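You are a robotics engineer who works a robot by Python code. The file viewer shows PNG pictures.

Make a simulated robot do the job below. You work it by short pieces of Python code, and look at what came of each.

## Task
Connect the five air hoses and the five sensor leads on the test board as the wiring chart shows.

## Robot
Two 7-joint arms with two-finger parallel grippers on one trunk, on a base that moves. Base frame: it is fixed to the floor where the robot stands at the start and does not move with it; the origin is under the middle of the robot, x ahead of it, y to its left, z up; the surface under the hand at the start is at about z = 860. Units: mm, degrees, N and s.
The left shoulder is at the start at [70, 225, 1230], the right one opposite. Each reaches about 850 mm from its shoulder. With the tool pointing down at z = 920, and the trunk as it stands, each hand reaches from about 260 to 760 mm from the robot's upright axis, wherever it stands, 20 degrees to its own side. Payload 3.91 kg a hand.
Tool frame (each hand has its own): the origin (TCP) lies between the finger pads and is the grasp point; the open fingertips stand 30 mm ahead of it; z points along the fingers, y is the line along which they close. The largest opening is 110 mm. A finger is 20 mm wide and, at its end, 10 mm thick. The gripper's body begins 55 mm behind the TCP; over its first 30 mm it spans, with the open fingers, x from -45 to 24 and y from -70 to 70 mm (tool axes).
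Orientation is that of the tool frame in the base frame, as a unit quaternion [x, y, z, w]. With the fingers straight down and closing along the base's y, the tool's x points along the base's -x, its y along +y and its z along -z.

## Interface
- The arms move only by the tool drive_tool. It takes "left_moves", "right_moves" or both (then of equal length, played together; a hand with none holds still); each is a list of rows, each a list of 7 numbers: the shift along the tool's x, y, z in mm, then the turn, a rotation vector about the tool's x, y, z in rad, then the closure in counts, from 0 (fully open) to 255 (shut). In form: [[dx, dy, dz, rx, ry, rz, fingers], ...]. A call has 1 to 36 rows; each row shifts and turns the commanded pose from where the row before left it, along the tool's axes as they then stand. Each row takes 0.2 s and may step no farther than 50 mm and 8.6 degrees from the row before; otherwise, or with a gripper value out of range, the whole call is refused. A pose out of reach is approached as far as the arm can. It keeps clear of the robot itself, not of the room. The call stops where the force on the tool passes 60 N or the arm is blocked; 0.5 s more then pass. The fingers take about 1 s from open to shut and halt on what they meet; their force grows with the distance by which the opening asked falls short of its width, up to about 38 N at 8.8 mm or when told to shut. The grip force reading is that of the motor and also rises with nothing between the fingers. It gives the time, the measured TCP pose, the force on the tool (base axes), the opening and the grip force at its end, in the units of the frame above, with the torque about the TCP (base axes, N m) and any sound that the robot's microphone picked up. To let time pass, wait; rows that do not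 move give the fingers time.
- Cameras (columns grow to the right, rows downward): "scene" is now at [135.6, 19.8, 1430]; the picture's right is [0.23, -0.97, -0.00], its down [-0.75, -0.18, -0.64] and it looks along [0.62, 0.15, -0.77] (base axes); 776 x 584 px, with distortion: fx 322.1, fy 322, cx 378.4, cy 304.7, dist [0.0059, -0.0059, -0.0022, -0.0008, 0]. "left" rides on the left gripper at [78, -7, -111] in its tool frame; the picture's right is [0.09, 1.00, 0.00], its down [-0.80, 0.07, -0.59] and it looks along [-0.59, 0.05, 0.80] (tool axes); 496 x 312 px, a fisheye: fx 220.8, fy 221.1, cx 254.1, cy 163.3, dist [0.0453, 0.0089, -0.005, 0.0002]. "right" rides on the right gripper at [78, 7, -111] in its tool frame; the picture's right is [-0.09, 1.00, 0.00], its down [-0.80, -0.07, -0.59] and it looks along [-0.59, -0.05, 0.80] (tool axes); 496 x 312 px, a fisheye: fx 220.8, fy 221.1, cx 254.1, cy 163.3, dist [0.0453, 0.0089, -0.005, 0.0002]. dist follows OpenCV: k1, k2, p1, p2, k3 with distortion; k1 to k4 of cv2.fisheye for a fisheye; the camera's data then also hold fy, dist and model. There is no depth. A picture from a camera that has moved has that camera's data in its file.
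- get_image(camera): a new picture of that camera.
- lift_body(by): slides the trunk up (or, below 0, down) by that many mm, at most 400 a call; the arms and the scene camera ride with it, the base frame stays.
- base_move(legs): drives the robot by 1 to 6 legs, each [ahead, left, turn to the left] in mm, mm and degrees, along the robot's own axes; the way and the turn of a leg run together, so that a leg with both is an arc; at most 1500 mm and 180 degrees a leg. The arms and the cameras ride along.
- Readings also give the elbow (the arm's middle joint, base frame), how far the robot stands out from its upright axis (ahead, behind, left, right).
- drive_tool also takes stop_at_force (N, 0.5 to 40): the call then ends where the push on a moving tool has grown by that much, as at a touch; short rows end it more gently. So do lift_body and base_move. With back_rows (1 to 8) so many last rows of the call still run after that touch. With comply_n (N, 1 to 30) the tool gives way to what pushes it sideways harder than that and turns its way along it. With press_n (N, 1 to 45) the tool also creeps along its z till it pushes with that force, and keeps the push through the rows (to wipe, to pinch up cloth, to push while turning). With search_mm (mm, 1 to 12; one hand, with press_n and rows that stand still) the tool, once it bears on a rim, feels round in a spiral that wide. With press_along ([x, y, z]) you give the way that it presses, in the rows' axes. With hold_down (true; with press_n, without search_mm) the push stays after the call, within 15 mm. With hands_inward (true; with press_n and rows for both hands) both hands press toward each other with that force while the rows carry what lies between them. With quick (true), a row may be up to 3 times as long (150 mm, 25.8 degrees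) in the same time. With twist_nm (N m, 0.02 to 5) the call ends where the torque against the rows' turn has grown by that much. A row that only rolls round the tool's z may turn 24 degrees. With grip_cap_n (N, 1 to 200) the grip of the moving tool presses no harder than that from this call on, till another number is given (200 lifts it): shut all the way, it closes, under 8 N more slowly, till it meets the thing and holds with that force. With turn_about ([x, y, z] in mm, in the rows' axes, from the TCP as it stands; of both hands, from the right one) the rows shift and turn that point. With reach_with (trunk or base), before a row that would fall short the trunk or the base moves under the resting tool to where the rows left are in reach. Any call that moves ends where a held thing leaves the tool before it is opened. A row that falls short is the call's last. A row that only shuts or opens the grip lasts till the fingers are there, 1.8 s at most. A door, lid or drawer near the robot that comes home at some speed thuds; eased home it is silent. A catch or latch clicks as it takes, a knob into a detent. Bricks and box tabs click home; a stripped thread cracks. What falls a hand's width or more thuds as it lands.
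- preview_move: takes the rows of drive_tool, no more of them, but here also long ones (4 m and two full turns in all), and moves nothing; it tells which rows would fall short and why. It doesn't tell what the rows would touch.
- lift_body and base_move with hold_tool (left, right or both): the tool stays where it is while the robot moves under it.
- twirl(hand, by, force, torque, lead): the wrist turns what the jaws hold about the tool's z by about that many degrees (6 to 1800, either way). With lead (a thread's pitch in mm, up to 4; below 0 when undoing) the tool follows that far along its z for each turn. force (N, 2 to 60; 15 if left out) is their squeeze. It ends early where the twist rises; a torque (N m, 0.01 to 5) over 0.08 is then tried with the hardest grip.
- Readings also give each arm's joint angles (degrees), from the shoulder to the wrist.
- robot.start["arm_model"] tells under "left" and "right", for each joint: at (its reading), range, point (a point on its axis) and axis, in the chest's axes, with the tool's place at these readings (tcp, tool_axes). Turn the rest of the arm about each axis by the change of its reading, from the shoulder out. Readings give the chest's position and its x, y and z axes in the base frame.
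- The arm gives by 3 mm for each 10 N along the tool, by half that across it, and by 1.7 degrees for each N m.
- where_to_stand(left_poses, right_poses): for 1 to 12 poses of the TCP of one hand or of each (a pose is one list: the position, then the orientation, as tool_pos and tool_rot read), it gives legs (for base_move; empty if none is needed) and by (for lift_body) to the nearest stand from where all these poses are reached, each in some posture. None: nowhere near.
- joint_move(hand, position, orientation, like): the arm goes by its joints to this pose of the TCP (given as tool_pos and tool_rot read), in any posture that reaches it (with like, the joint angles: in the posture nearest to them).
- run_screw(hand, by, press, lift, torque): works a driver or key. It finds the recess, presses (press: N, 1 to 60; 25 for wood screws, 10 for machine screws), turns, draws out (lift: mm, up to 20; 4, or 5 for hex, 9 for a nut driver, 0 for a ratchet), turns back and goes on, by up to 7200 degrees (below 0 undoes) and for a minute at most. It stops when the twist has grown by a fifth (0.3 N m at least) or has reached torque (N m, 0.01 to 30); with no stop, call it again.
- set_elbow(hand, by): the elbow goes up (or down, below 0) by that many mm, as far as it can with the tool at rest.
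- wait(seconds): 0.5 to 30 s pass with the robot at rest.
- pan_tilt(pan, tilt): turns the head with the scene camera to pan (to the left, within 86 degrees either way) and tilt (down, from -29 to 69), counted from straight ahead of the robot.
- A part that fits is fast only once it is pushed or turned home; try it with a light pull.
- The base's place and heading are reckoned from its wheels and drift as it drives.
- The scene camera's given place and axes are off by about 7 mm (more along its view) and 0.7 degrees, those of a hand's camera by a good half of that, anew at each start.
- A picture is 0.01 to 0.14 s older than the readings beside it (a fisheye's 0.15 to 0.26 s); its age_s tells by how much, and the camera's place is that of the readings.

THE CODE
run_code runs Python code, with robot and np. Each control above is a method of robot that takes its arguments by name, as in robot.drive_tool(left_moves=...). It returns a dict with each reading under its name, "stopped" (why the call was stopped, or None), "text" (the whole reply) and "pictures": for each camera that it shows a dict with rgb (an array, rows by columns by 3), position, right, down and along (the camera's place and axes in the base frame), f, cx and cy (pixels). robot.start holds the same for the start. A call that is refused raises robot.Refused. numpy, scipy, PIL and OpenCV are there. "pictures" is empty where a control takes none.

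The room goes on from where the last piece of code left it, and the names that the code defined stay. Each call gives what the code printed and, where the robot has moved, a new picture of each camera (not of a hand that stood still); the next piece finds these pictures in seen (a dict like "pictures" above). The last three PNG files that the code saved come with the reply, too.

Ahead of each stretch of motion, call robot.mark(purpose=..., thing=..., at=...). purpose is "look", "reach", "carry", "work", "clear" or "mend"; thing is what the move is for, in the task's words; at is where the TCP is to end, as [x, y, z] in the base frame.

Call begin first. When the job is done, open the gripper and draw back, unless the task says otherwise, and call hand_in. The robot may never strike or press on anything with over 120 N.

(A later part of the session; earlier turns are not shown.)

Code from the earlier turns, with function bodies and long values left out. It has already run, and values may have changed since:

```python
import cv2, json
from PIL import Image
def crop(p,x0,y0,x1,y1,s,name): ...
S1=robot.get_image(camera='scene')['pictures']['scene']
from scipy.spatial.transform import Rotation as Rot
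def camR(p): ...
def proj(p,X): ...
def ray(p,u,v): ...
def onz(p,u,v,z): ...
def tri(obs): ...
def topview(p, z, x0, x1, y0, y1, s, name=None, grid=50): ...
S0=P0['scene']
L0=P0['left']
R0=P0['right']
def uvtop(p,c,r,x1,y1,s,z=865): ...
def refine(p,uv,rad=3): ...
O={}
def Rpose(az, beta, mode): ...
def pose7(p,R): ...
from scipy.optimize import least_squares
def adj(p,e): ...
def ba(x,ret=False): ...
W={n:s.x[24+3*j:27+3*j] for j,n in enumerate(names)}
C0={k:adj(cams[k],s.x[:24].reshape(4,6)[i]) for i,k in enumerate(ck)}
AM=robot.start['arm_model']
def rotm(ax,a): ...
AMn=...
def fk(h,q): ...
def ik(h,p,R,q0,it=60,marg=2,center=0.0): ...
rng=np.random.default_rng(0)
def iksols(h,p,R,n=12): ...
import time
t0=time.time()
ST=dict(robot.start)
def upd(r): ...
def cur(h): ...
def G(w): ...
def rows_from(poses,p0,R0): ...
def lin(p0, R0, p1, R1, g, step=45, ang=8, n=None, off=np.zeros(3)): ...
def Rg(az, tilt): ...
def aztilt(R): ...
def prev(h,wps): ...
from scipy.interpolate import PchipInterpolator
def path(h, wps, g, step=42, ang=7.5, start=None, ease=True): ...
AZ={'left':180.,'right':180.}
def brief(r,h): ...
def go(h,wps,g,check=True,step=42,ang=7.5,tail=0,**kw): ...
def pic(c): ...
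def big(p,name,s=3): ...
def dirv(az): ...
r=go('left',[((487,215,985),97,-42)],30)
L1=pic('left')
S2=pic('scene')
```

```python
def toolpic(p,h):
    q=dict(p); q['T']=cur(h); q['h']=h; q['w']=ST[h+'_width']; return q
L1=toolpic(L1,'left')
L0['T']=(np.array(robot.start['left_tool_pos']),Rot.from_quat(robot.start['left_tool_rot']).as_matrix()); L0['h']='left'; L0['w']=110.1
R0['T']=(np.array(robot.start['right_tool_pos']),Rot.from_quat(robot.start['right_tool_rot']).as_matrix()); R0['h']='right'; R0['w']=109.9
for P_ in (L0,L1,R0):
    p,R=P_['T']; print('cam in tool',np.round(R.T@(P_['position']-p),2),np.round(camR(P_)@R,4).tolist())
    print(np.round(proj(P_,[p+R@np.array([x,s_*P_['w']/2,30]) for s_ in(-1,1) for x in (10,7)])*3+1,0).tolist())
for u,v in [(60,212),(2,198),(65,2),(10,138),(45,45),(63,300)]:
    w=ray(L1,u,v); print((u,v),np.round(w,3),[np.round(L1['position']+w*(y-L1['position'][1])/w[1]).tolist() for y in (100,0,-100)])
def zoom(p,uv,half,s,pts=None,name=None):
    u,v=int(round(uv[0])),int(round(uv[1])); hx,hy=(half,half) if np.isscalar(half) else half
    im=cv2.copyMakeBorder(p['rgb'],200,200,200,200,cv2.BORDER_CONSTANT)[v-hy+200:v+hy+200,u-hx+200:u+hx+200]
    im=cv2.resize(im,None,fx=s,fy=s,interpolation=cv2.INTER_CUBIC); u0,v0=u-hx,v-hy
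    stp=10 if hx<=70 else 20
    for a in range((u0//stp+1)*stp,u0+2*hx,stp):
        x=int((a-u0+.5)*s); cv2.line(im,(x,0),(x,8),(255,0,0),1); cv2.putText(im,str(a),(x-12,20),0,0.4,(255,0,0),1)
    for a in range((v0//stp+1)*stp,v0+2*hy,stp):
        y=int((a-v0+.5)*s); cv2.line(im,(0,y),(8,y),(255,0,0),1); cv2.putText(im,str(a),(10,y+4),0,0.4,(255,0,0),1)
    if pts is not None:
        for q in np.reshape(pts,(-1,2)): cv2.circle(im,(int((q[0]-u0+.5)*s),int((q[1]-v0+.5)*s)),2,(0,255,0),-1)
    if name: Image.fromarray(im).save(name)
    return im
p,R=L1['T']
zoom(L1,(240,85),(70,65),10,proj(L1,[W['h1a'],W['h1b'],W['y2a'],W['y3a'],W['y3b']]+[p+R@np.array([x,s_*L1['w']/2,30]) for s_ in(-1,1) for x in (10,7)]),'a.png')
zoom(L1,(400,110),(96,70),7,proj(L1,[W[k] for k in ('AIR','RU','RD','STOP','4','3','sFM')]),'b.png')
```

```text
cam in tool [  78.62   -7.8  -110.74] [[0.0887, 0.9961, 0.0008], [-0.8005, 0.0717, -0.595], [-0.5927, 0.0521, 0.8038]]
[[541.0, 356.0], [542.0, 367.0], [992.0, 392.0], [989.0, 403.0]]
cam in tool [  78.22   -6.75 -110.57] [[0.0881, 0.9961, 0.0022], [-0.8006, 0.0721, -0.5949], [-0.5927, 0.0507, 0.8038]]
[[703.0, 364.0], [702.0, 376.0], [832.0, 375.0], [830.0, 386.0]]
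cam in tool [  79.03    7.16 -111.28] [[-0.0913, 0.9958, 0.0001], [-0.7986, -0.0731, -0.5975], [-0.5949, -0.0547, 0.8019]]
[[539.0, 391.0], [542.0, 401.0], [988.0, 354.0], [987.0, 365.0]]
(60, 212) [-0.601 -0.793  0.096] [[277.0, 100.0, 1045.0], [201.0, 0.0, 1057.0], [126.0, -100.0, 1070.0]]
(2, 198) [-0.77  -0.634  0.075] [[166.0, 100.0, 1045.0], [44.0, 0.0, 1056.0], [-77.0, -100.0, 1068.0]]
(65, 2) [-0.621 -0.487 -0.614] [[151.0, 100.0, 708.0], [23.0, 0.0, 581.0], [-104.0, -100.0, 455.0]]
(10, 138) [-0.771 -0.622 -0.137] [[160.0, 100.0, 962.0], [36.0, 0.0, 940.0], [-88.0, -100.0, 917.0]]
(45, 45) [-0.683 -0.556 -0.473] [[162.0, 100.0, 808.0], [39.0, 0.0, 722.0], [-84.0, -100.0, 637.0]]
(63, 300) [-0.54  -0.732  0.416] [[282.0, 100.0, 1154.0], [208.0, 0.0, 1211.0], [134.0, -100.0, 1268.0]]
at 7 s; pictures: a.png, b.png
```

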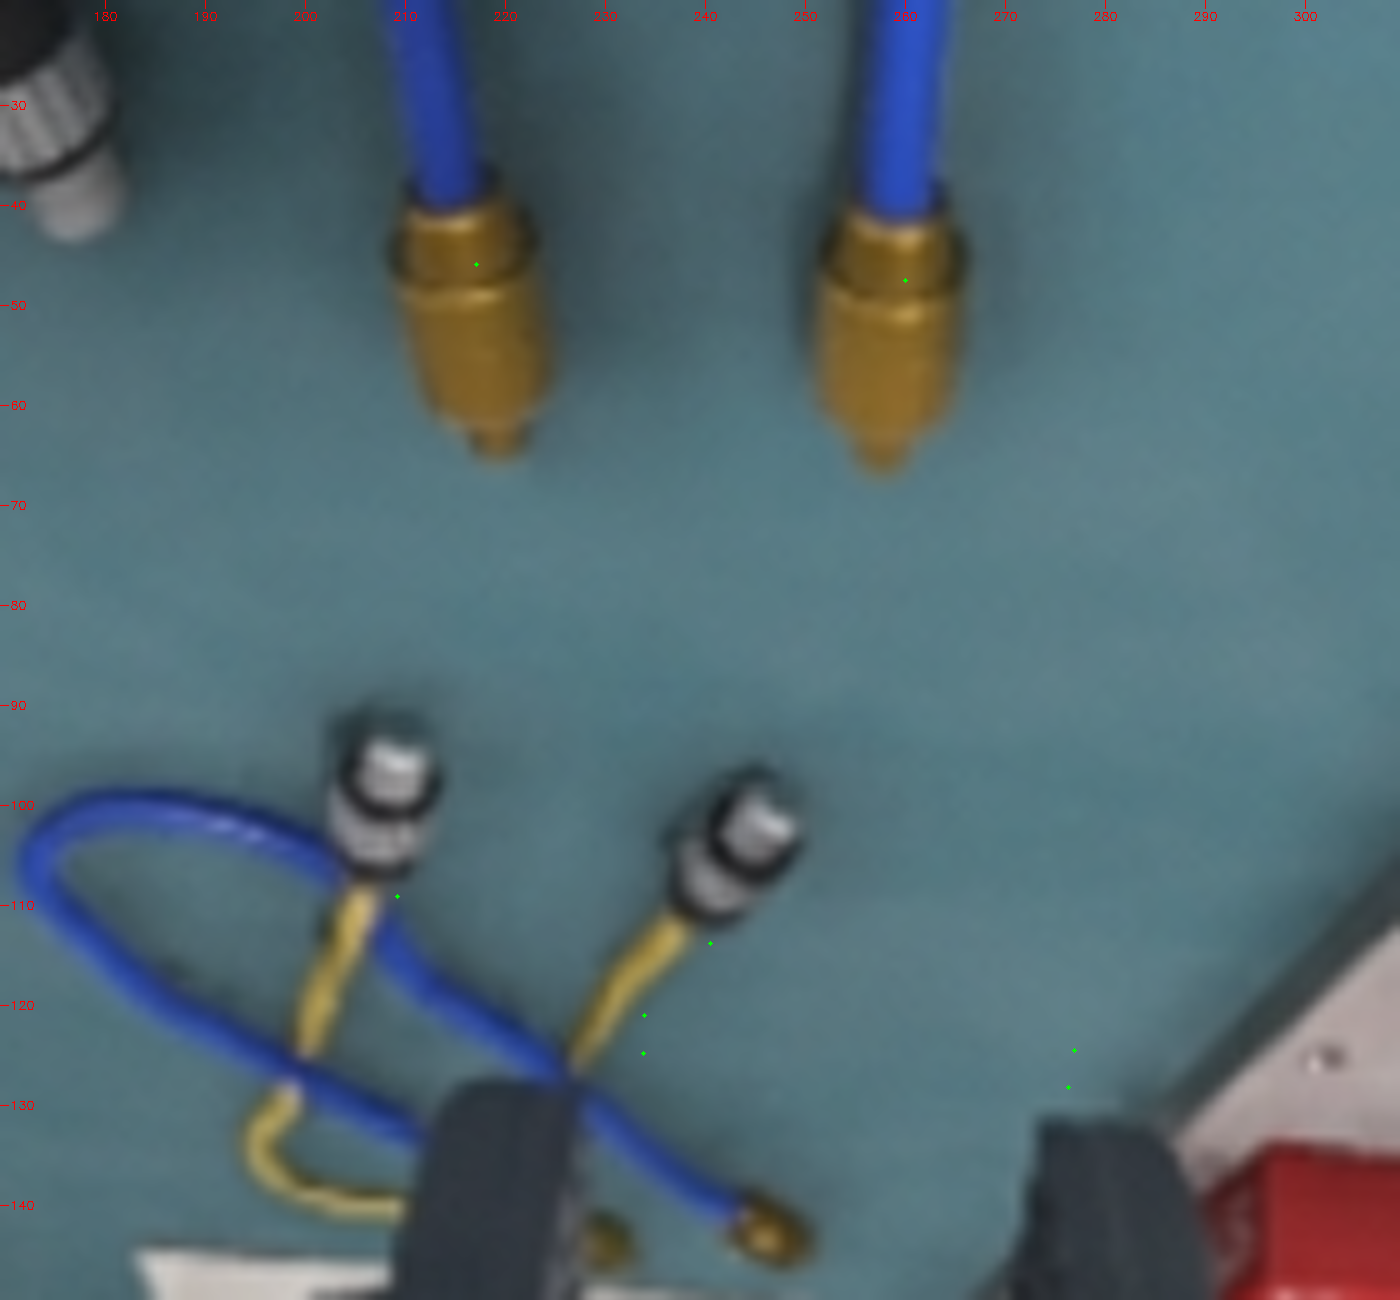

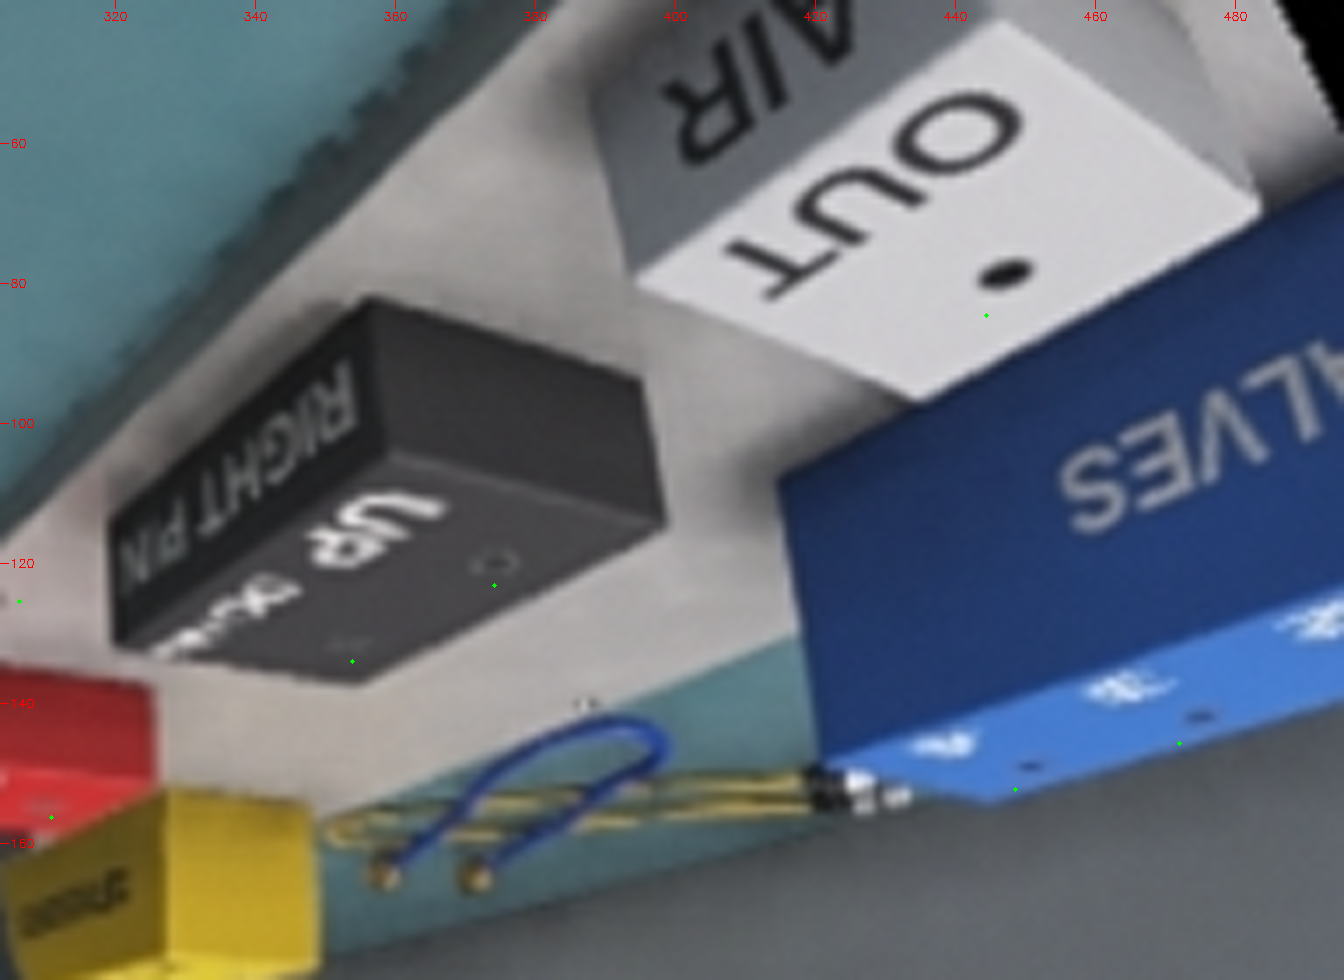

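```python
PICS={'S0':S0,'S1':S1,'L0':L0,'R0':R0,'L1':L1}
OBS=[(k,n,u,v,0.4) for n in O for k,p,u,v in O[n] if not(n=='sBM' and k=='R0')]
for n,uv in {'AIR':(447.2,78.7),'RU':(373.8,120),'RD':(353.5,131.3),'4':(450.5,149),'3':(475,142),'STOP':(310,154.7),'sFM':(302,125.2),'sBM':(387,140)}.items(): OBS.append(('L1',n,*uv,0.5))
OBS+=[('L1','h1a',259.4,39.5,1.0),('L1','h1b',214.2,38.7,1.0)]
CT={'left':(np.array([78,-7,-111.]),np.array([[0.0886,0.9961,0.0],[-0.8009,0.0713,-0.5945],[-0.5922,0.0527,0.8041]])),
    'right':(np.array([78,7,-111.]),np.array([[-0.0886,0.9961,0.0],[-0.8009,-0.0713,-0.5945],[-0.5922,-0.0527,0.8041]]))}
MNT={'left':np.zeros(6),'right':np.zeros(6)}
def mount(p,m):
    q=dict(p); C=camR(p); q['position']=p['position']+C.T@m[:3]
    C2=Rot.from_rotvec(np.radians(m[3:])).as_matrix().T@C
    q['right'],q['down'],q['along']=C2; return q
def tool_of(p,h):
    c,C=CT[h]; U,_,Vt=np.linalg.svd(camR(p).T@C); R=U@Vt
    return p['position']-R@c,R
def toolcam(h,m=None):
    c,C=CT[h]; q=dict(L0); q['position']=c; q['right'],q['down'],q['along']=C
    return mount(q,MNT[h] if m is None else m)
TIPS={'left':[(250.3,129.7,30.4,1),((520+978-2)/6,(378+413-2)/6,110.1,1)],'right':[((520+1007-2)/6,(398+362-2)/6,109.9,1)]}
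GROUPS=[['LU','LD','AIR','RU','RD','STOP','READER','STATION','TUNNEL','DOOR'],['P','1','2','3','4','X1','X2','X3','X4','X5']]
EXTRA=[]
def run_ba(show=True):
    global W,CAL
    from collections import Counter
    cnt=Counter(o[1] for o in OBS); nm=[n for n in cnt if cnt[n]>1 or any(n in g for g in GROUPS)]; pk=list(PICS)
    by={k:[o for o in OBS if o[0]==k and o[1] in nm] for k in pk}
    def un(x):
        M={'left':x[:6],'right':x[6:12]}; E=x[12:12+6*len(pk)].reshape(-1,6); X=dict(zip(nm,x[12+6*len(pk):].reshape(-1,3)))
        return M,E,X,{k:adj(mount(PICS[k],M[PICS[k]['h']]) if 'h' in PICS[k] else PICS[k],E[i]) for i,k in enumerate(pk)}
    def f(x,pr=False):
        M,E,X,C=un(x); r=[]
        for i,k in enumerate(pk):
            if by[k]:
                e=proj(C[k],[X[o[1]] for o in by[k]])-np.array([o[2:4] for o in by[k]]); r.append((e/np.array([o[4] for o in by[k]])[:,None]).ravel())
                if pr:
                    for o,ee in zip(by[k],e):
                        if np.abs(ee).max()>1: print('  big',k,o[1],np.round(ee,1))
            sp,sr=PICS[k].get('sig',(0.8,0.15) if 'h' in PICS[k] else (8,1.0)); r+=[E[i,:3]/sp,E[i,3:]/sr]
        for h in M:
            r+=[M[h][:3]/3,M[h][3:]/0.4]
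            for u,v,w,_ in TIPS[h]:
                e=proj(toolcam(h,M[h]),[[8,-w/2-1,30],[8,w/2+1,30]]).mean(0)-[u,v]; r.append(e/[0.5,3])
        for g in GROUPS:
            A=np.array([X[n] for n in g if n in X]); r.append((A[:,2]-A[:,2].mean())/0.5)
            r.append((A[:,0]-np.polyval(np.polyfit(A[:,1],A[:,0],1),A[:,1]))/0.3)
        for fn in EXTRA: r.append(np.atleast_1d(fn(X)))
        return np.concatenate(r)
    def init(n):
        if n in W: return W[n]
        o=[o for o in OBS if o[1]==n][0]; return onz(PICS[o[0]],o[2],o[3],935 if n in GROUPS[1] else 905)
    s=least_squares(f,np.r_[MNT['left'],MNT['right'],np.zeros(6*len(pk)),np.ravel([init(n) for n in nm])],loss='soft_l1',max_nfev=40)
    f(s.x,show); M,E,X,CAL=un(s.x); MNT.update(M); W.update(X)
    if show:
        print('mounts',{h:np.round(M[h],2).tolist() for h in M})
        for i,k in enumerate(pk): print(k,np.round(E[i],2))
        print({n:np.round(X[n],1).tolist() for n in nm})
PICS['S2']=S2
for n in ['AIR','RU','RD','STOP','READER','STATION','TUNNEL','1','2','3','4','X1','X2','X4','X5','sFM','sBM']:
    pass
s2={'AIR':(741,551),'RU':(921,568),'RD':(1000,576),'STOP':(1255,601),'READER':(1398,615),'STATION':(1545,629),'P':(667,379),'1':(725,384),'2':(783,389),'3':(843,394),'4':(902,400),'X1':(1407,442),'X2':(1472,447),'sFM':(1123,682),'sBM':(1144,465),'sBL':(496,407)}
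for n,(a,b) in s2.items(): OBS.append(('S2',n,*refine(S2,(130+(a-1.5)/4,130+(b-1.5)/4),2),0.4))
run_ba()
print('tool_of',tool_of(L1,'left')[0],aztilt(tool_of(L1,'left')[1]))
zt=W['h1a'][2]
for n,uv in {'rear':(259.4,39.5),'step':(258.6,46),'tip':(257.6,64.3)}.items(): print(n,np.round(onz(CAL['L1'],*uv,zt),1))
```

```text
big S0 sBM [-0.2  1.1]
mounts {'left': [2.58, -2.86, 0.07, -0.01, 0.31, 0.08], 'right': [0.49, -2.47, 10.94, -0.18, -0.09, -0.04]}
S0 [-10.83   9.18   5.33   0.41   0.62   0.43]
S1 [-2.14 13.56  5.18  0.82  0.17  0.48]
L0 [-0.3   0.11  0.44  0.   -0.   -0.07]
R0 [ 0.04  0.24 -0.26  0.   -0.02  0.01]
L1 [ 0.33  0.44 -0.08 -0.02  0.02  0.11]
S2 [-11.58  10.46   3.65   0.43   0.4    0.44]
{'LU': [646.6, 409.2, 904.3], 'LD': [646.8, 363.2, 904.2], 'RU': [647.9, 149.4, 904.3], 'RD': [648.3, 103.7, 904.3], 'STOP': [649.0, -43.1, 904.2], 'READER': [649.5, -123.1, 904.1], 'STATION': [649.9, -202.7, 904.2], 'TUNNEL': [650.3, -282.3, 904.2], '2': [762.3, 257.1, 934.5], '3': [762.5, 219.2, 934.5], '4': [762.6, 181.2, 934.5], 'X1': [764.1, -126.1, 934.5], 'X2': [764.3, -164.1, 934.5], 'X5': [764.8, -277.7, 934.5], 'sFL': [595.4, 471.2, 881.7], 'sFM': [602.7, 26.3, 875.4], 'sBM': [792.3, 27.5, 876.0], 'AIR': [647.5, 256.5, 904.2], '1': [762.1, 295.1, 934.5], 'X3': [764.5, -202.0, 934.6], 'X4': [764.6, -239.7, 934.5], 'DOOR': [650.8, -361.9, 904.2], 'h1a': [491.1, 195.2, 870.7], 'h1b': [452.0, 188.1, 870.8], 'y2a': [408.8, 217.7, 869.2], 'y2b': [366.3, 201.3, 869.6], 'y3a': [493.9, 39.1, 870.6], 'y3b': [445.5, 43.7, 871.3], 'h3a': [523.0, -108.0, 869.5], 'h3b': [485.1, -127.4, 868.7], 'y1b': [515.7, 400.6, 872.4], 'y1a': [549.8, 400.8, 878.9], 'cbBL': [561.6, -209.4, 863.2], 'cbFL': [382.3, -209.8, 862.2], 'h2a': [428.1, 441.9, 872.0], 'h2b': [401.8, 457.0, 871.1],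 'P': [762.0, 332.9, 934.5]}
tool_of [485.5932745  213.84668904 985.71092135] (np.float64(97.04648386224636), np.float64(-42.165186176548104))
rear [491.5 196.3 870.7]
step [492.7 187.4 870.7]
tip [497.8 159.3 870.7]
at 7 s; pictures: none, as the robot has not moved
```

```python
def slide(h,vec,g,stp,**kw):
    p,R=cur(h); vec=np.array(vec,float); n=max(1,int(np.ceil(np.linalg.norm(vec)/stp)))
    rows=[[float(v) for v in R.T@vec/n]+[0.,0.,0.,G(g)]]*n+[[0.]*6+[G(g)]]*kw.pop('tail',0)
    r=upd(robot.drive_tool(**{h+'_moves':rows},**kw)); brief(r,h); return r
def hpic(h):
    p=toolpic(pic(h),h); return p
def cal(p): return mount(p,MNT[p['h']])
d=dirv(-80.3); sh=np.array([496.4,167.7,870.7])
tcp=sh-29.5*d+[0,0,23]
r=go('left',[(tcp+[0,0,9],99.7,-42)],30,step=30)
L2=hpic('left')
r=slide('left',[0,0,-18],30,1.2,stop_at_force=2.5)
L3=hpic('left')
Image.fromarray(np.hstack([zoom(L2,(250,125),(55,50),7),zoom(L3,(250,125),(55,50),7)])).save('a.png')
```

```text
t=8.1 left p=[490.8 196.9 902.5] az=99.4 tilt=-42.1 roll=-0.2 F=[-0.4, 0.0, 0.4] w=30.4 gf=0.1 q=[97.4, 63.3, -123.0, 100.9, -31.0, 26.7, 53.2] elbow=[219.0, 484.5, 1235.6] stop=None
   > left joints allow a turn about the tool's z of: [230.0, -120.0]
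t=11.1 left p=[491.1 198.5 889. ] az=99.3 tilt=-42.3 roll=-0.2 F=[-0.4, -0.6, 2.1] w=30.3 gf=0.1 q=[95.3, 62.4, -123.0, 99.5, -29.4, 26.5, 52.5] elbow=[223.6, 483.8, 1231.4] stop=stopped in row 13 (left hand): the force on the tool changed by as much as was asked; the commanded pose now lies on the row's line, as far along as the tool got
   > left joints allow a turn about the tool's z of: [230.0, -130.0]
   > stopped in row 13 (left hand): the force on the tool changed by as much as was asked; the commanded pose now lies on the row's line, as far along as the tool got
at 11 s; pictures: scene, left, a.png
```

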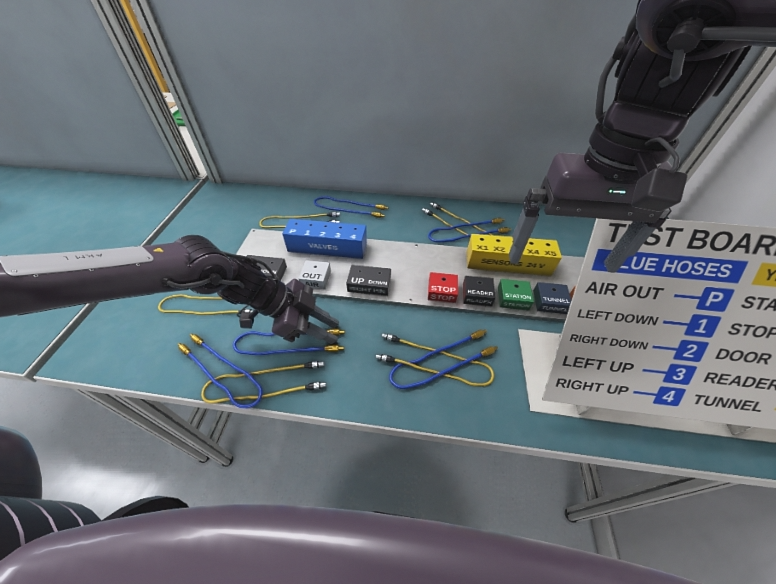

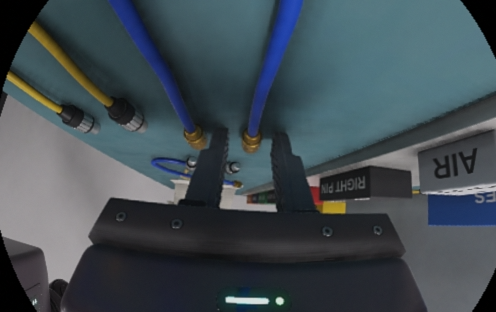

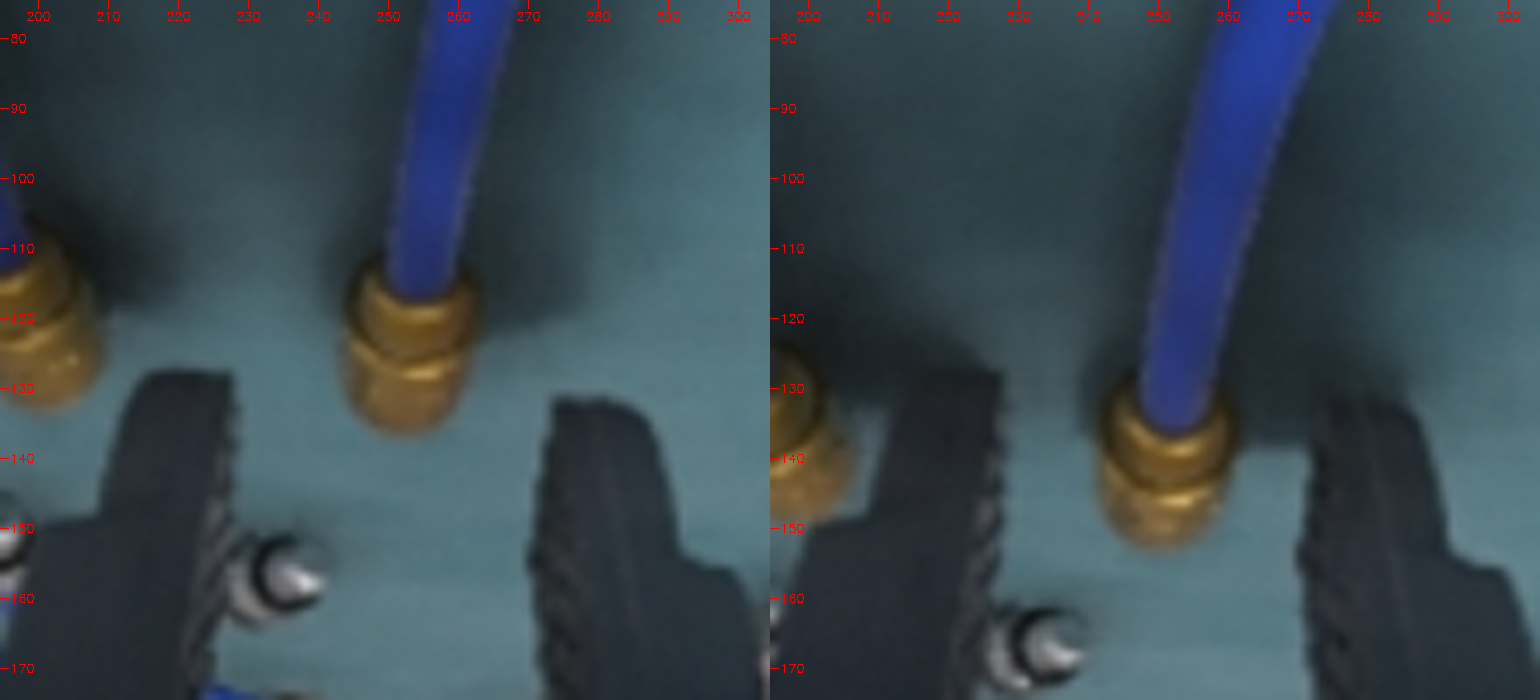

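```python
print(tool_of(L2,'left')[0],tool_of(L3,'left')[0])
X,e=tri([(cal(L1),258,63.3),(cal(L2),252.2,136.8),(cal(L3),250.5,153)]); print('shoulder top',X,e)
X2,e=tri([(cal(L1),259.3,41.7),(cal(L2),254.2,117.6),(cal(L3),252.2,136.6)]); print('hose top at rear',X2,e)
p,R=tool_of(L3,'left'); d=dirv(-80.5)
print((X-p)@d,(X2-p)@d,(X-p)@R[:,1],(X2-p)@R[:,1])
for P_,uv in ((L2,(404,0)),):
    pass
big(L2,'a.png')
```

```text
[490.04268002 197.02318995 902.83760322] [490.29649168 197.97047807 888.42265788]
shoulder top [497.14440419 165.45012907 874.40239968] [array([0.8, 0.1]), array([-0.5, -0.9]), array([-0.6,  0.8])]
hose top at rear [492.29667181 191.81744206 869.64755384] [array([0.7, 0.1]), array([-0.4, -0.8]), array([-0.5,  0.6])]
33.20458354134217 6.39877576364389 1.5851640694212807 1.0719649771043394
at 11 s; pictures: a.png
```

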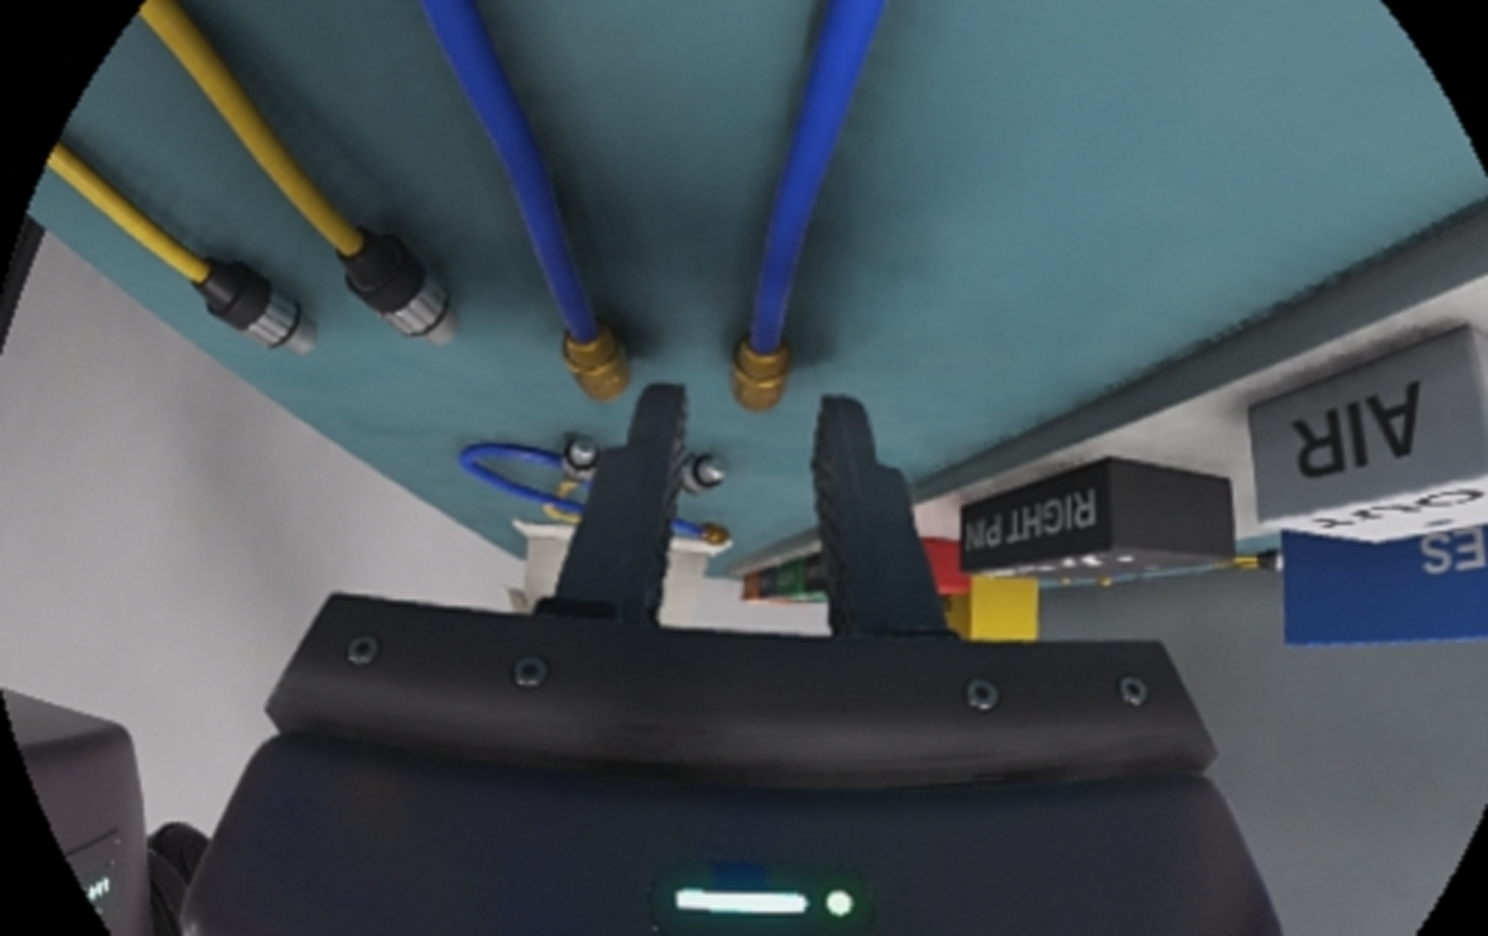

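```python
def grip(h,w,pre=None):
    p,R=cur(h); rows=[]
    if pre is not None: rows.append([float(v) for v in R.T@np.array(pre,float)]+[0,0,0,G(ST[h+'_width'])])
    rows.append([0,0,0,0,0,0,G(w)])
    r=upd(robot.drive_tool(**{h+'_moves':rows})); brief(r,h); return r
r=grip('left',0,pre=3.5*d+[0,0,0.9])
L4=hpic('left')
if 8<ST['left_width']<16:
    robot.mark(purpose="carry", thing="air hose plug to RIGHT DOWN", at=[626,104,934])
    r=go('left',[((497,188,940),97,-36),((560,150,1005),50,3),((626,104,975),0,48)],0)
    L5=hpic('left'); S3=pic('scene')
    big(L5,'a.png'); crop(S3,170,160,470,420,4,'b.png')
    Image.fromarray(np.hstack([zoom(L4,(250,135),(45,45),8),zoom(L5,(250,135),(45,45),8)])).save('c.png')
```

```text
t=12.0 left p=[490.  193.1 890.1] az=99.8 tilt=-41.8 roll=-0.2 F=[0.2, 0.4, 0.5] w=12.1 gf=38.1 q=[95.4, 62.2, -122.7, 100.3, -29.7, 25.3, 53.4] elbow=[226.2, 483.5, 1229.6] stop=None
   > left joints allow a turn about the tool's z of: [230.0, -130.0]
t=17.1 left p=[627.2 105.3 974.6] az=-0.2 tilt=47.9 roll=0.1 F=[-0.2, -0.7, -0.5] w=12.1 gf=38.3 q=[110.3, 25.0, -127.5, 100.0, -43.4, -32.5, -20.3] elbow=[332.9, 338.1, 1315.7] stop=None
   > left joints allow a turn about the tool's z of: [160.0, -360.0]
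at 17 s; pictures: scene, left, a.png, b.png, c.png
```

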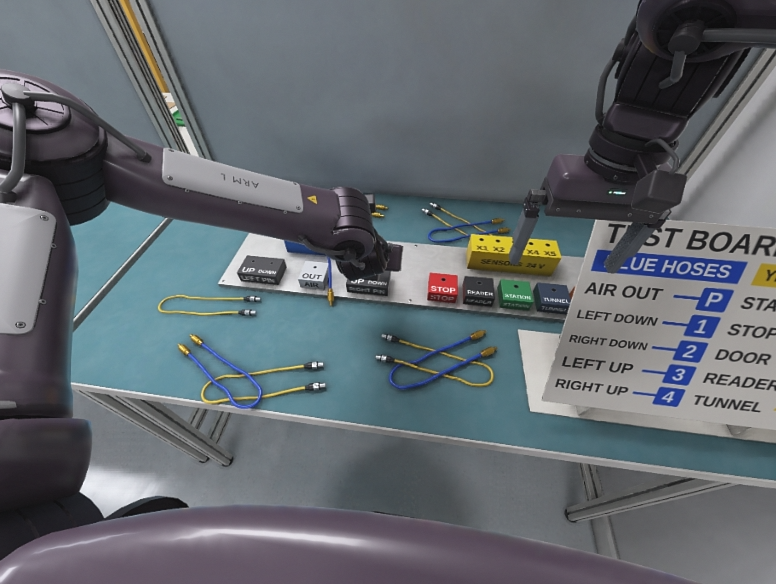

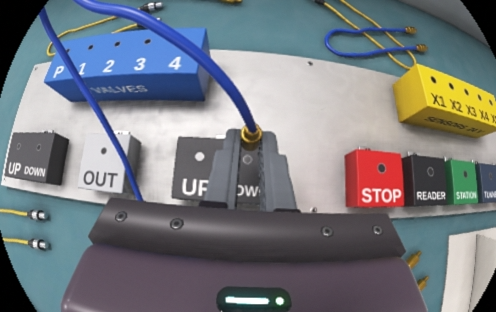

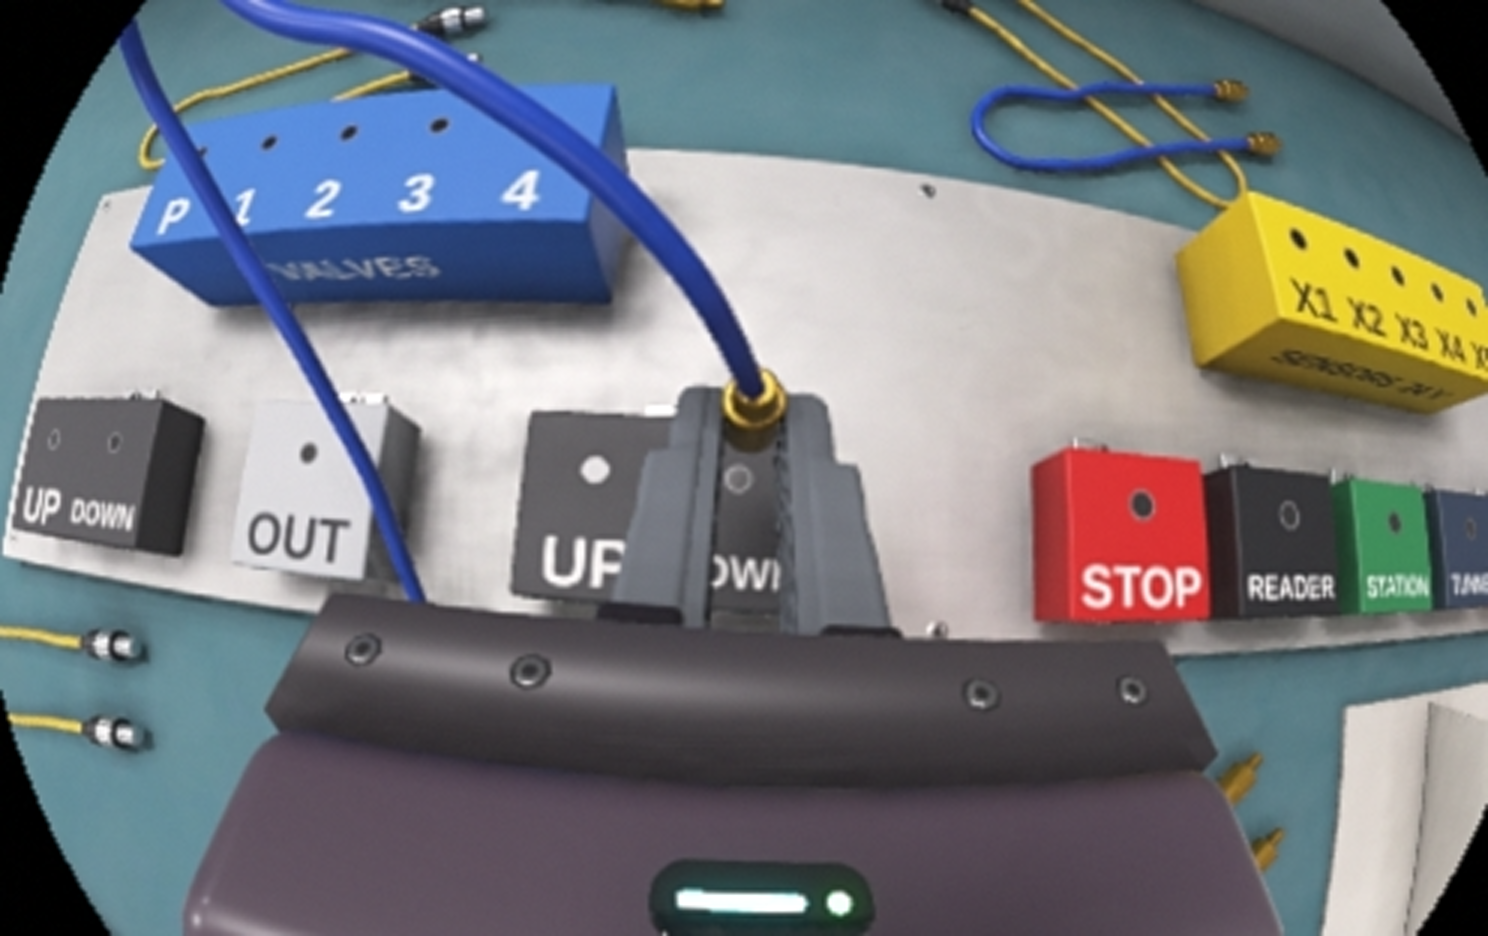

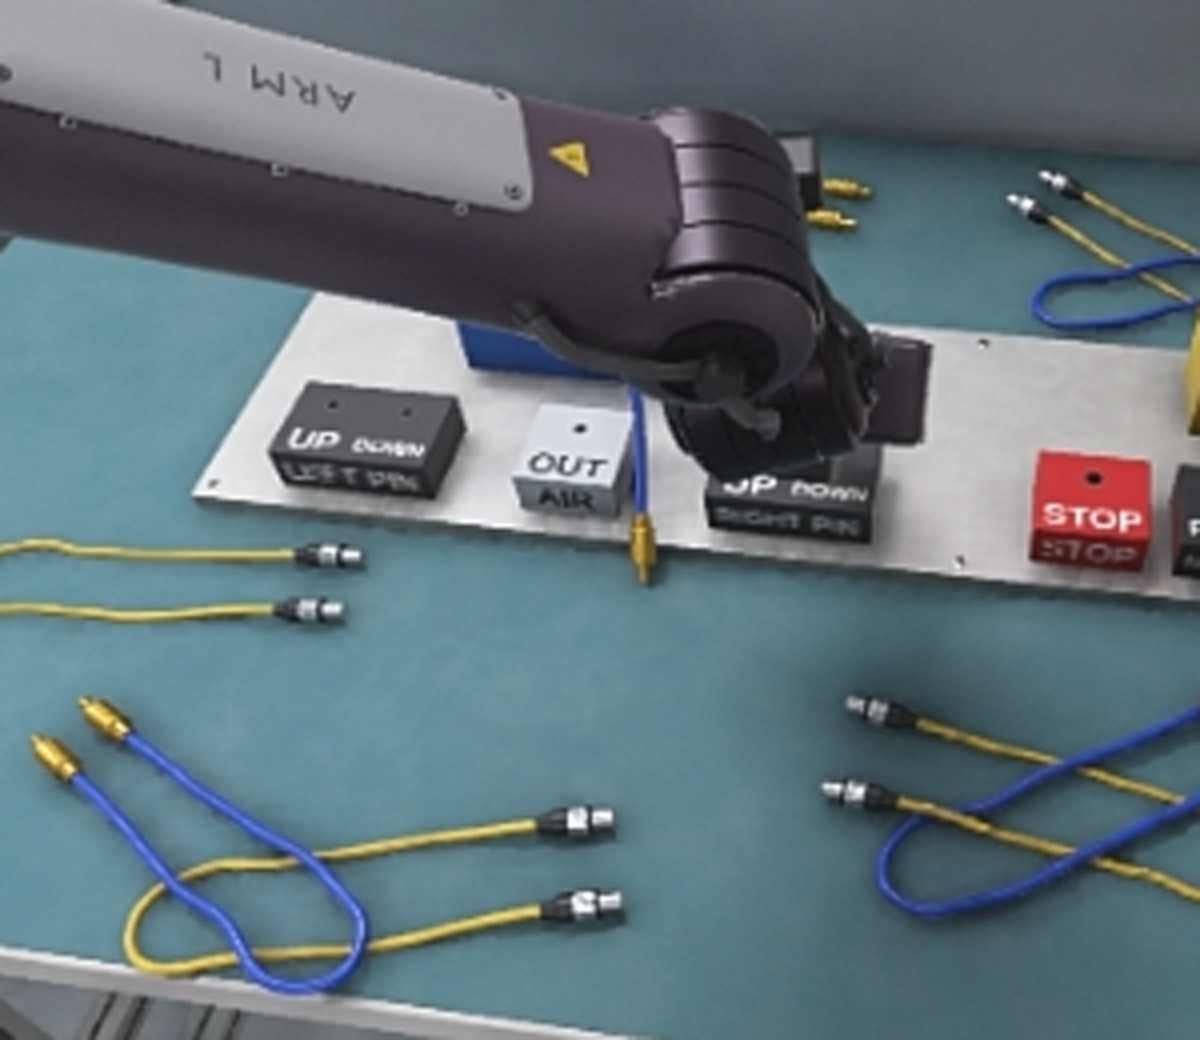

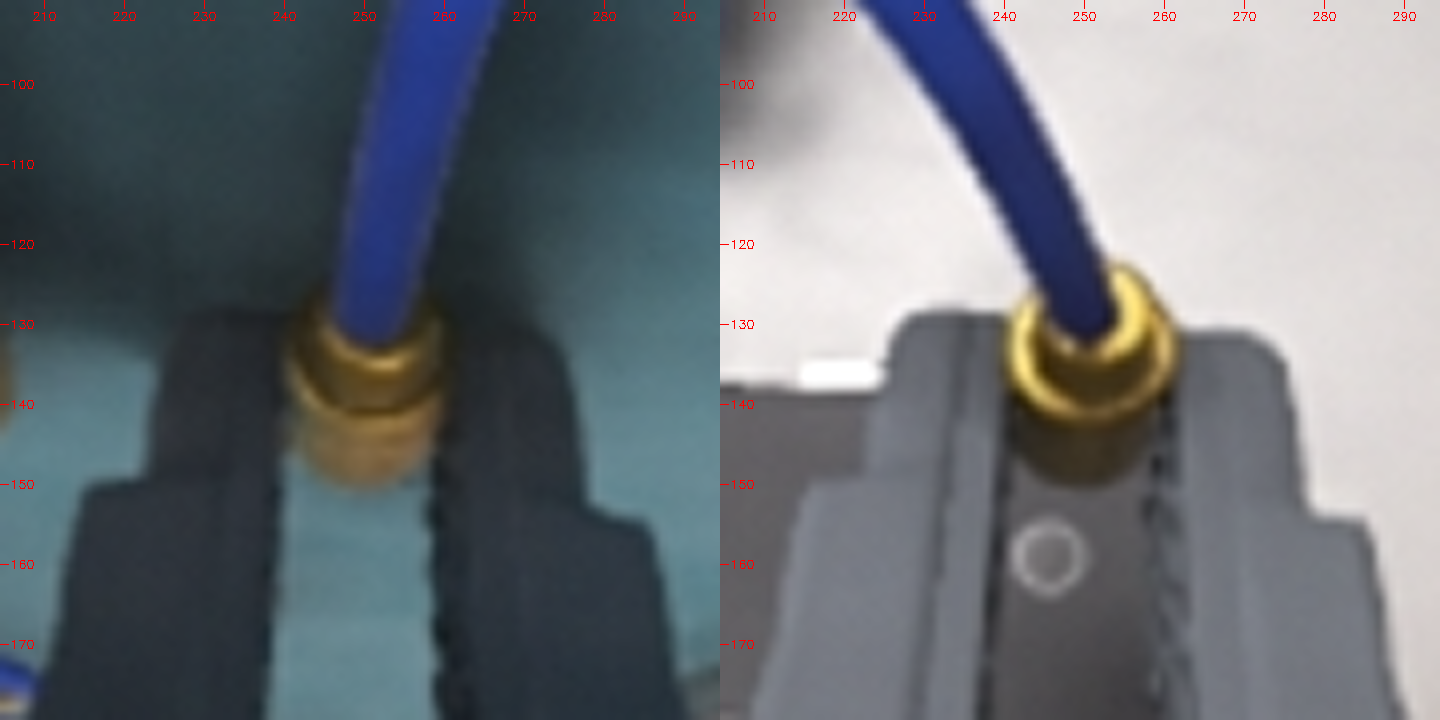

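```python
def refine2(p,uv,rad):
    # centroid of what differs from the surrounding ring
    im=p['rgb'].astype(float); u,v=uv
    for it in range(4):
        iu,iv=int(round(u)),int(round(v)); R_=rad+1
        w=im[iv-R_:iv+R_+1,iu-R_:iu+R_+1]; yy,xx=np.mgrid[-R_:R_+1,-R_:R_+1]; rr=np.hypot(xx,yy)
        bg=np.median(w[(rr>rad-0.3)&(rr<rad+1.3)],axis=0); dd=np.linalg.norm(w-bg,axis=2)*(rr<=rad)
        dd=np.clip(dd-0.3*dd.max(),0,0.35*dd.max()); u=iu+(dd*xx).sum()/dd.sum(); v=iv+(dd*yy).sum()/dd.sum()
    return np.array([u,v])
l5={'LU':(54,439,4),'LD':(115,441,4),'AIR':(309,452,5),'RU':(595,469,7),'STOP':(1142,505,7),'READER':(1289,515,6),'STATION':(1395,523,5),'TUNNEL':(1471,528,4),'1':(269,142,4),'2':(348,132,5),'3':(440,124,5),'X1':(1298,238,5),'X2':(1352,258,5),'X3':(1398,276,4),'X4':(1437,292,4),'X5':(1471,307,3),'sBM':(928,190,4),'sBL':(107,204,2)}
PICS['L5']=L5; PICS['L2']=L2
for n,(a,b,rad) in l5.items():
    uv=refine2(L5,((a-1)/3,(b-1)/3),rad); OBS.append(('L5',n,*uv,0.4)); print(n,np.round(uv-[(a-1)/3,(b-1)/3],1),end=' ')
OBS.append(('L5','RD',245.6,159.1,0.3))
EXTRA.append(lambda X:(X['h1a'][2]-868)/1.5)
OBS.append(('L2','h1a',254.4,113.0,1.5))
run_ba()
p,R=tool_of(L5,'left'); print(p,aztilt(R))
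b_=np.radians(48); a_t=np.array([-np.sin(b_),0,np.cos(b_)]); n_t=np.array([-np.cos(b_),0,-np.sin(b_)])
tc=toolcam('left')
print('shoulder top',proj(tc,29.5*a_t+(-22.3+6.4)*n_t),'collar centre',proj(tc,9.5*a_t-22.3*n_t),'tip',proj(tc,39.5*a_t-22.3*n_t))
print('RD on plane',onz(cal(L5),245.6,159.1,W['RD'][2]))
```

```text
LU [-0.   0.3] LD [-0.7  0.7] AIR [-0.3  0.2] RU [-0.1  0.1] STOP [-0.1 -0.1] READER [0.1 0. ] STATION [-0.2 -0.3] TUNNEL [0.  0.2] 1 [-0.   0.1] 2 [0.2 0.1] 3 [-0.4  0.3] X1 [-0.1  0.2] X2 [-0.2 -0.1] X3 [-0.2 -0.1] X4 [-0.   0.1] X5 [-0.  0.] sBM [0.1 0.1] sBL [-0.1 -0.1]   big S0 sBM [-0.2  1.3]
mounts {'left': [2.8, -3.66, 0.84, 0.12, 0.25, 0.04], 'right': [0.51, -2.66, 12.21, -0.09, -0.08, -0.11]}
S0 [-9.93  9.61  5.07  0.35  0.76  0.48]
S1 [-1.16 13.98  4.91  0.76  0.31  0.52]
L0 [-0.06  0.2   0.32  0.05 -0.02 -0.02]
R0 [ 0.01  0.35 -0.28  0.01 -0.01  0.02]
L1 [ 0.03  0.24 -0.38 -0.01  0.03  0.21]
S2 [-9.48 12.33  4.49  0.29  0.66  0.42]
L5 [ 0.44 -2.12 -0.3   0.03 -0.1  -0.02]
L2 [-0.26 -0.2   0.33 -0.03  0.   -0.02]
{'LU': [645.4, 409.1, 902.7], 'LD': [645.6, 363.3, 902.8], 'RU': [647.2, 149.7, 902.9], 'RD': [647.6, 104.1, 902.8], 'STOP': [648.6, -42.7, 902.7], 'READER': [649.2, -122.8, 902.7], 'STATION': [649.8, -202.4, 902.8], 'TUNNEL': [650.3, -282.2, 902.8], '2': [761.2, 257.2, 932.8], '3': [761.5, 219.4, 932.8], '4': [761.7, 181.5, 932.7], 'X1': [763.9, -125.6, 932.8], 'X2': [764.2, -163.6, 932.8], 'X5': [765.0, -277.4, 932.8], 'sFL': [597.5, 474.4, 875.9], 'sFM': [602.5, 26.6, 873.5], 'sBM': [791.5, 28.0, 873.8], 'AIR': [646.6, 256.6, 902.8], '1': [760.9, 295.1, 932.8], 'X3': [764.5, -201.6, 932.8], 'X4': [764.7, -239.5, 932.8], 'DOOR': [650.9, -362.0, 902.8], 'h1a': [490.9, 195.5, 868.6], 'h1b': [451.5, 188.2, 869.5], 'y2a': [408.2, 217.8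, 867.8], 'y2b': [365.7, 201.3, 868.3], 'y3a': [493.5, 39.2, 869.2], 'y3b': [445.1, 43.7, 869.9], 'h3a': [522.7, -107.9, 868.2], 'h3b': [484.9, -127.3, 867.4], 'y1b': [515.3, 401.2, 870.2], 'y1a': [551.3, 403.2, 874.0], 'cbBL': [561.4, -209.2, 861.9], 'cbFL': [382.1, -209.9, 861.1], 'h2a': [427.5, 442.3, 870.1], 'h2b': [401.1, 457.4, 869.2], 'P': [760.7, 332.8, 932.8], 'sBL': [790.1, 475.7, 874.0]}
[627.20836188 105.51406756 975.71641742] (np.float64(-0.15578023126262208), np.float64(47.88374377949916))
shoulder top [248.18873748 151.74031459] collar centre [250.10216398 135.22151923] tip [248.15201698 147.18723706]
RD on plane [646.89436678 106.10113897 902.83395648]
at 17 s; pictures: none, as the robot has not moved
```

```python
p,R=tool_of(L5,'left')
tip=onz(cal(L5),249.7,145.4,p[2]-39.5); hole=onz(cal(L5),245.6,159.1,902.8)
print('tip',tip,'in tool n,y',(R.T@(tip-p))@n_t,(R.T@(tip-p))[1])
tgt=cur('left')[0]+(hole-tip)+[0,0,7]
robot.mark(purpose="work", thing="air hose plug into RIGHT DOWN", at=[float(v) for v in tgt-[0,0,17]])
r=go('left',[(tgt,0,48)],0,step=15)
L6=hpic('left'); p,R=tool_of(L6,'left')
uv=refine2(L6,proj(cal(L6),W['RU']+[-0.7,2,0]),8); ru=onz(cal(L6),*uv,902.8)
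print('RU',uv,ru,'-> RD',ru+W['RD']-W['RU'],'tip',onz(cal(L6),249.7,145.4,p[2]-39.5))
zoom(L6,(235,140),(70,45),8,[uv,proj(cal(L6),ru+W['RD']-W['RU'])],'a.png')
```

```text
tip [651.0103674  104.20024713 936.21641742] in tool n,y -23.885645770136684 1.1582342810747535
t=18.3 left p=[622.7 108.2 948.6] az=0.0 tilt=48.2 roll=0.0 F=[1.3, -0.7, 0.0] w=12.1 gf=38.1 q=[104.7, 26.6, -125.5, 99.4, -41.6, -37.1, -24.0] elbow=[337.9, 344.1, 1286.3] stop=None
   > left joints allow a turn about the tool's z of: [160.0, -360.0]
RU [197.13868731 145.46752497] [645.27458734 149.35393506 902.8       ] -> RD [645.67060083 103.68609361 902.77273881] tip [646.20040165 105.09916056 910.04423565]
at 18 s; pictures: scene, left, a.png
```

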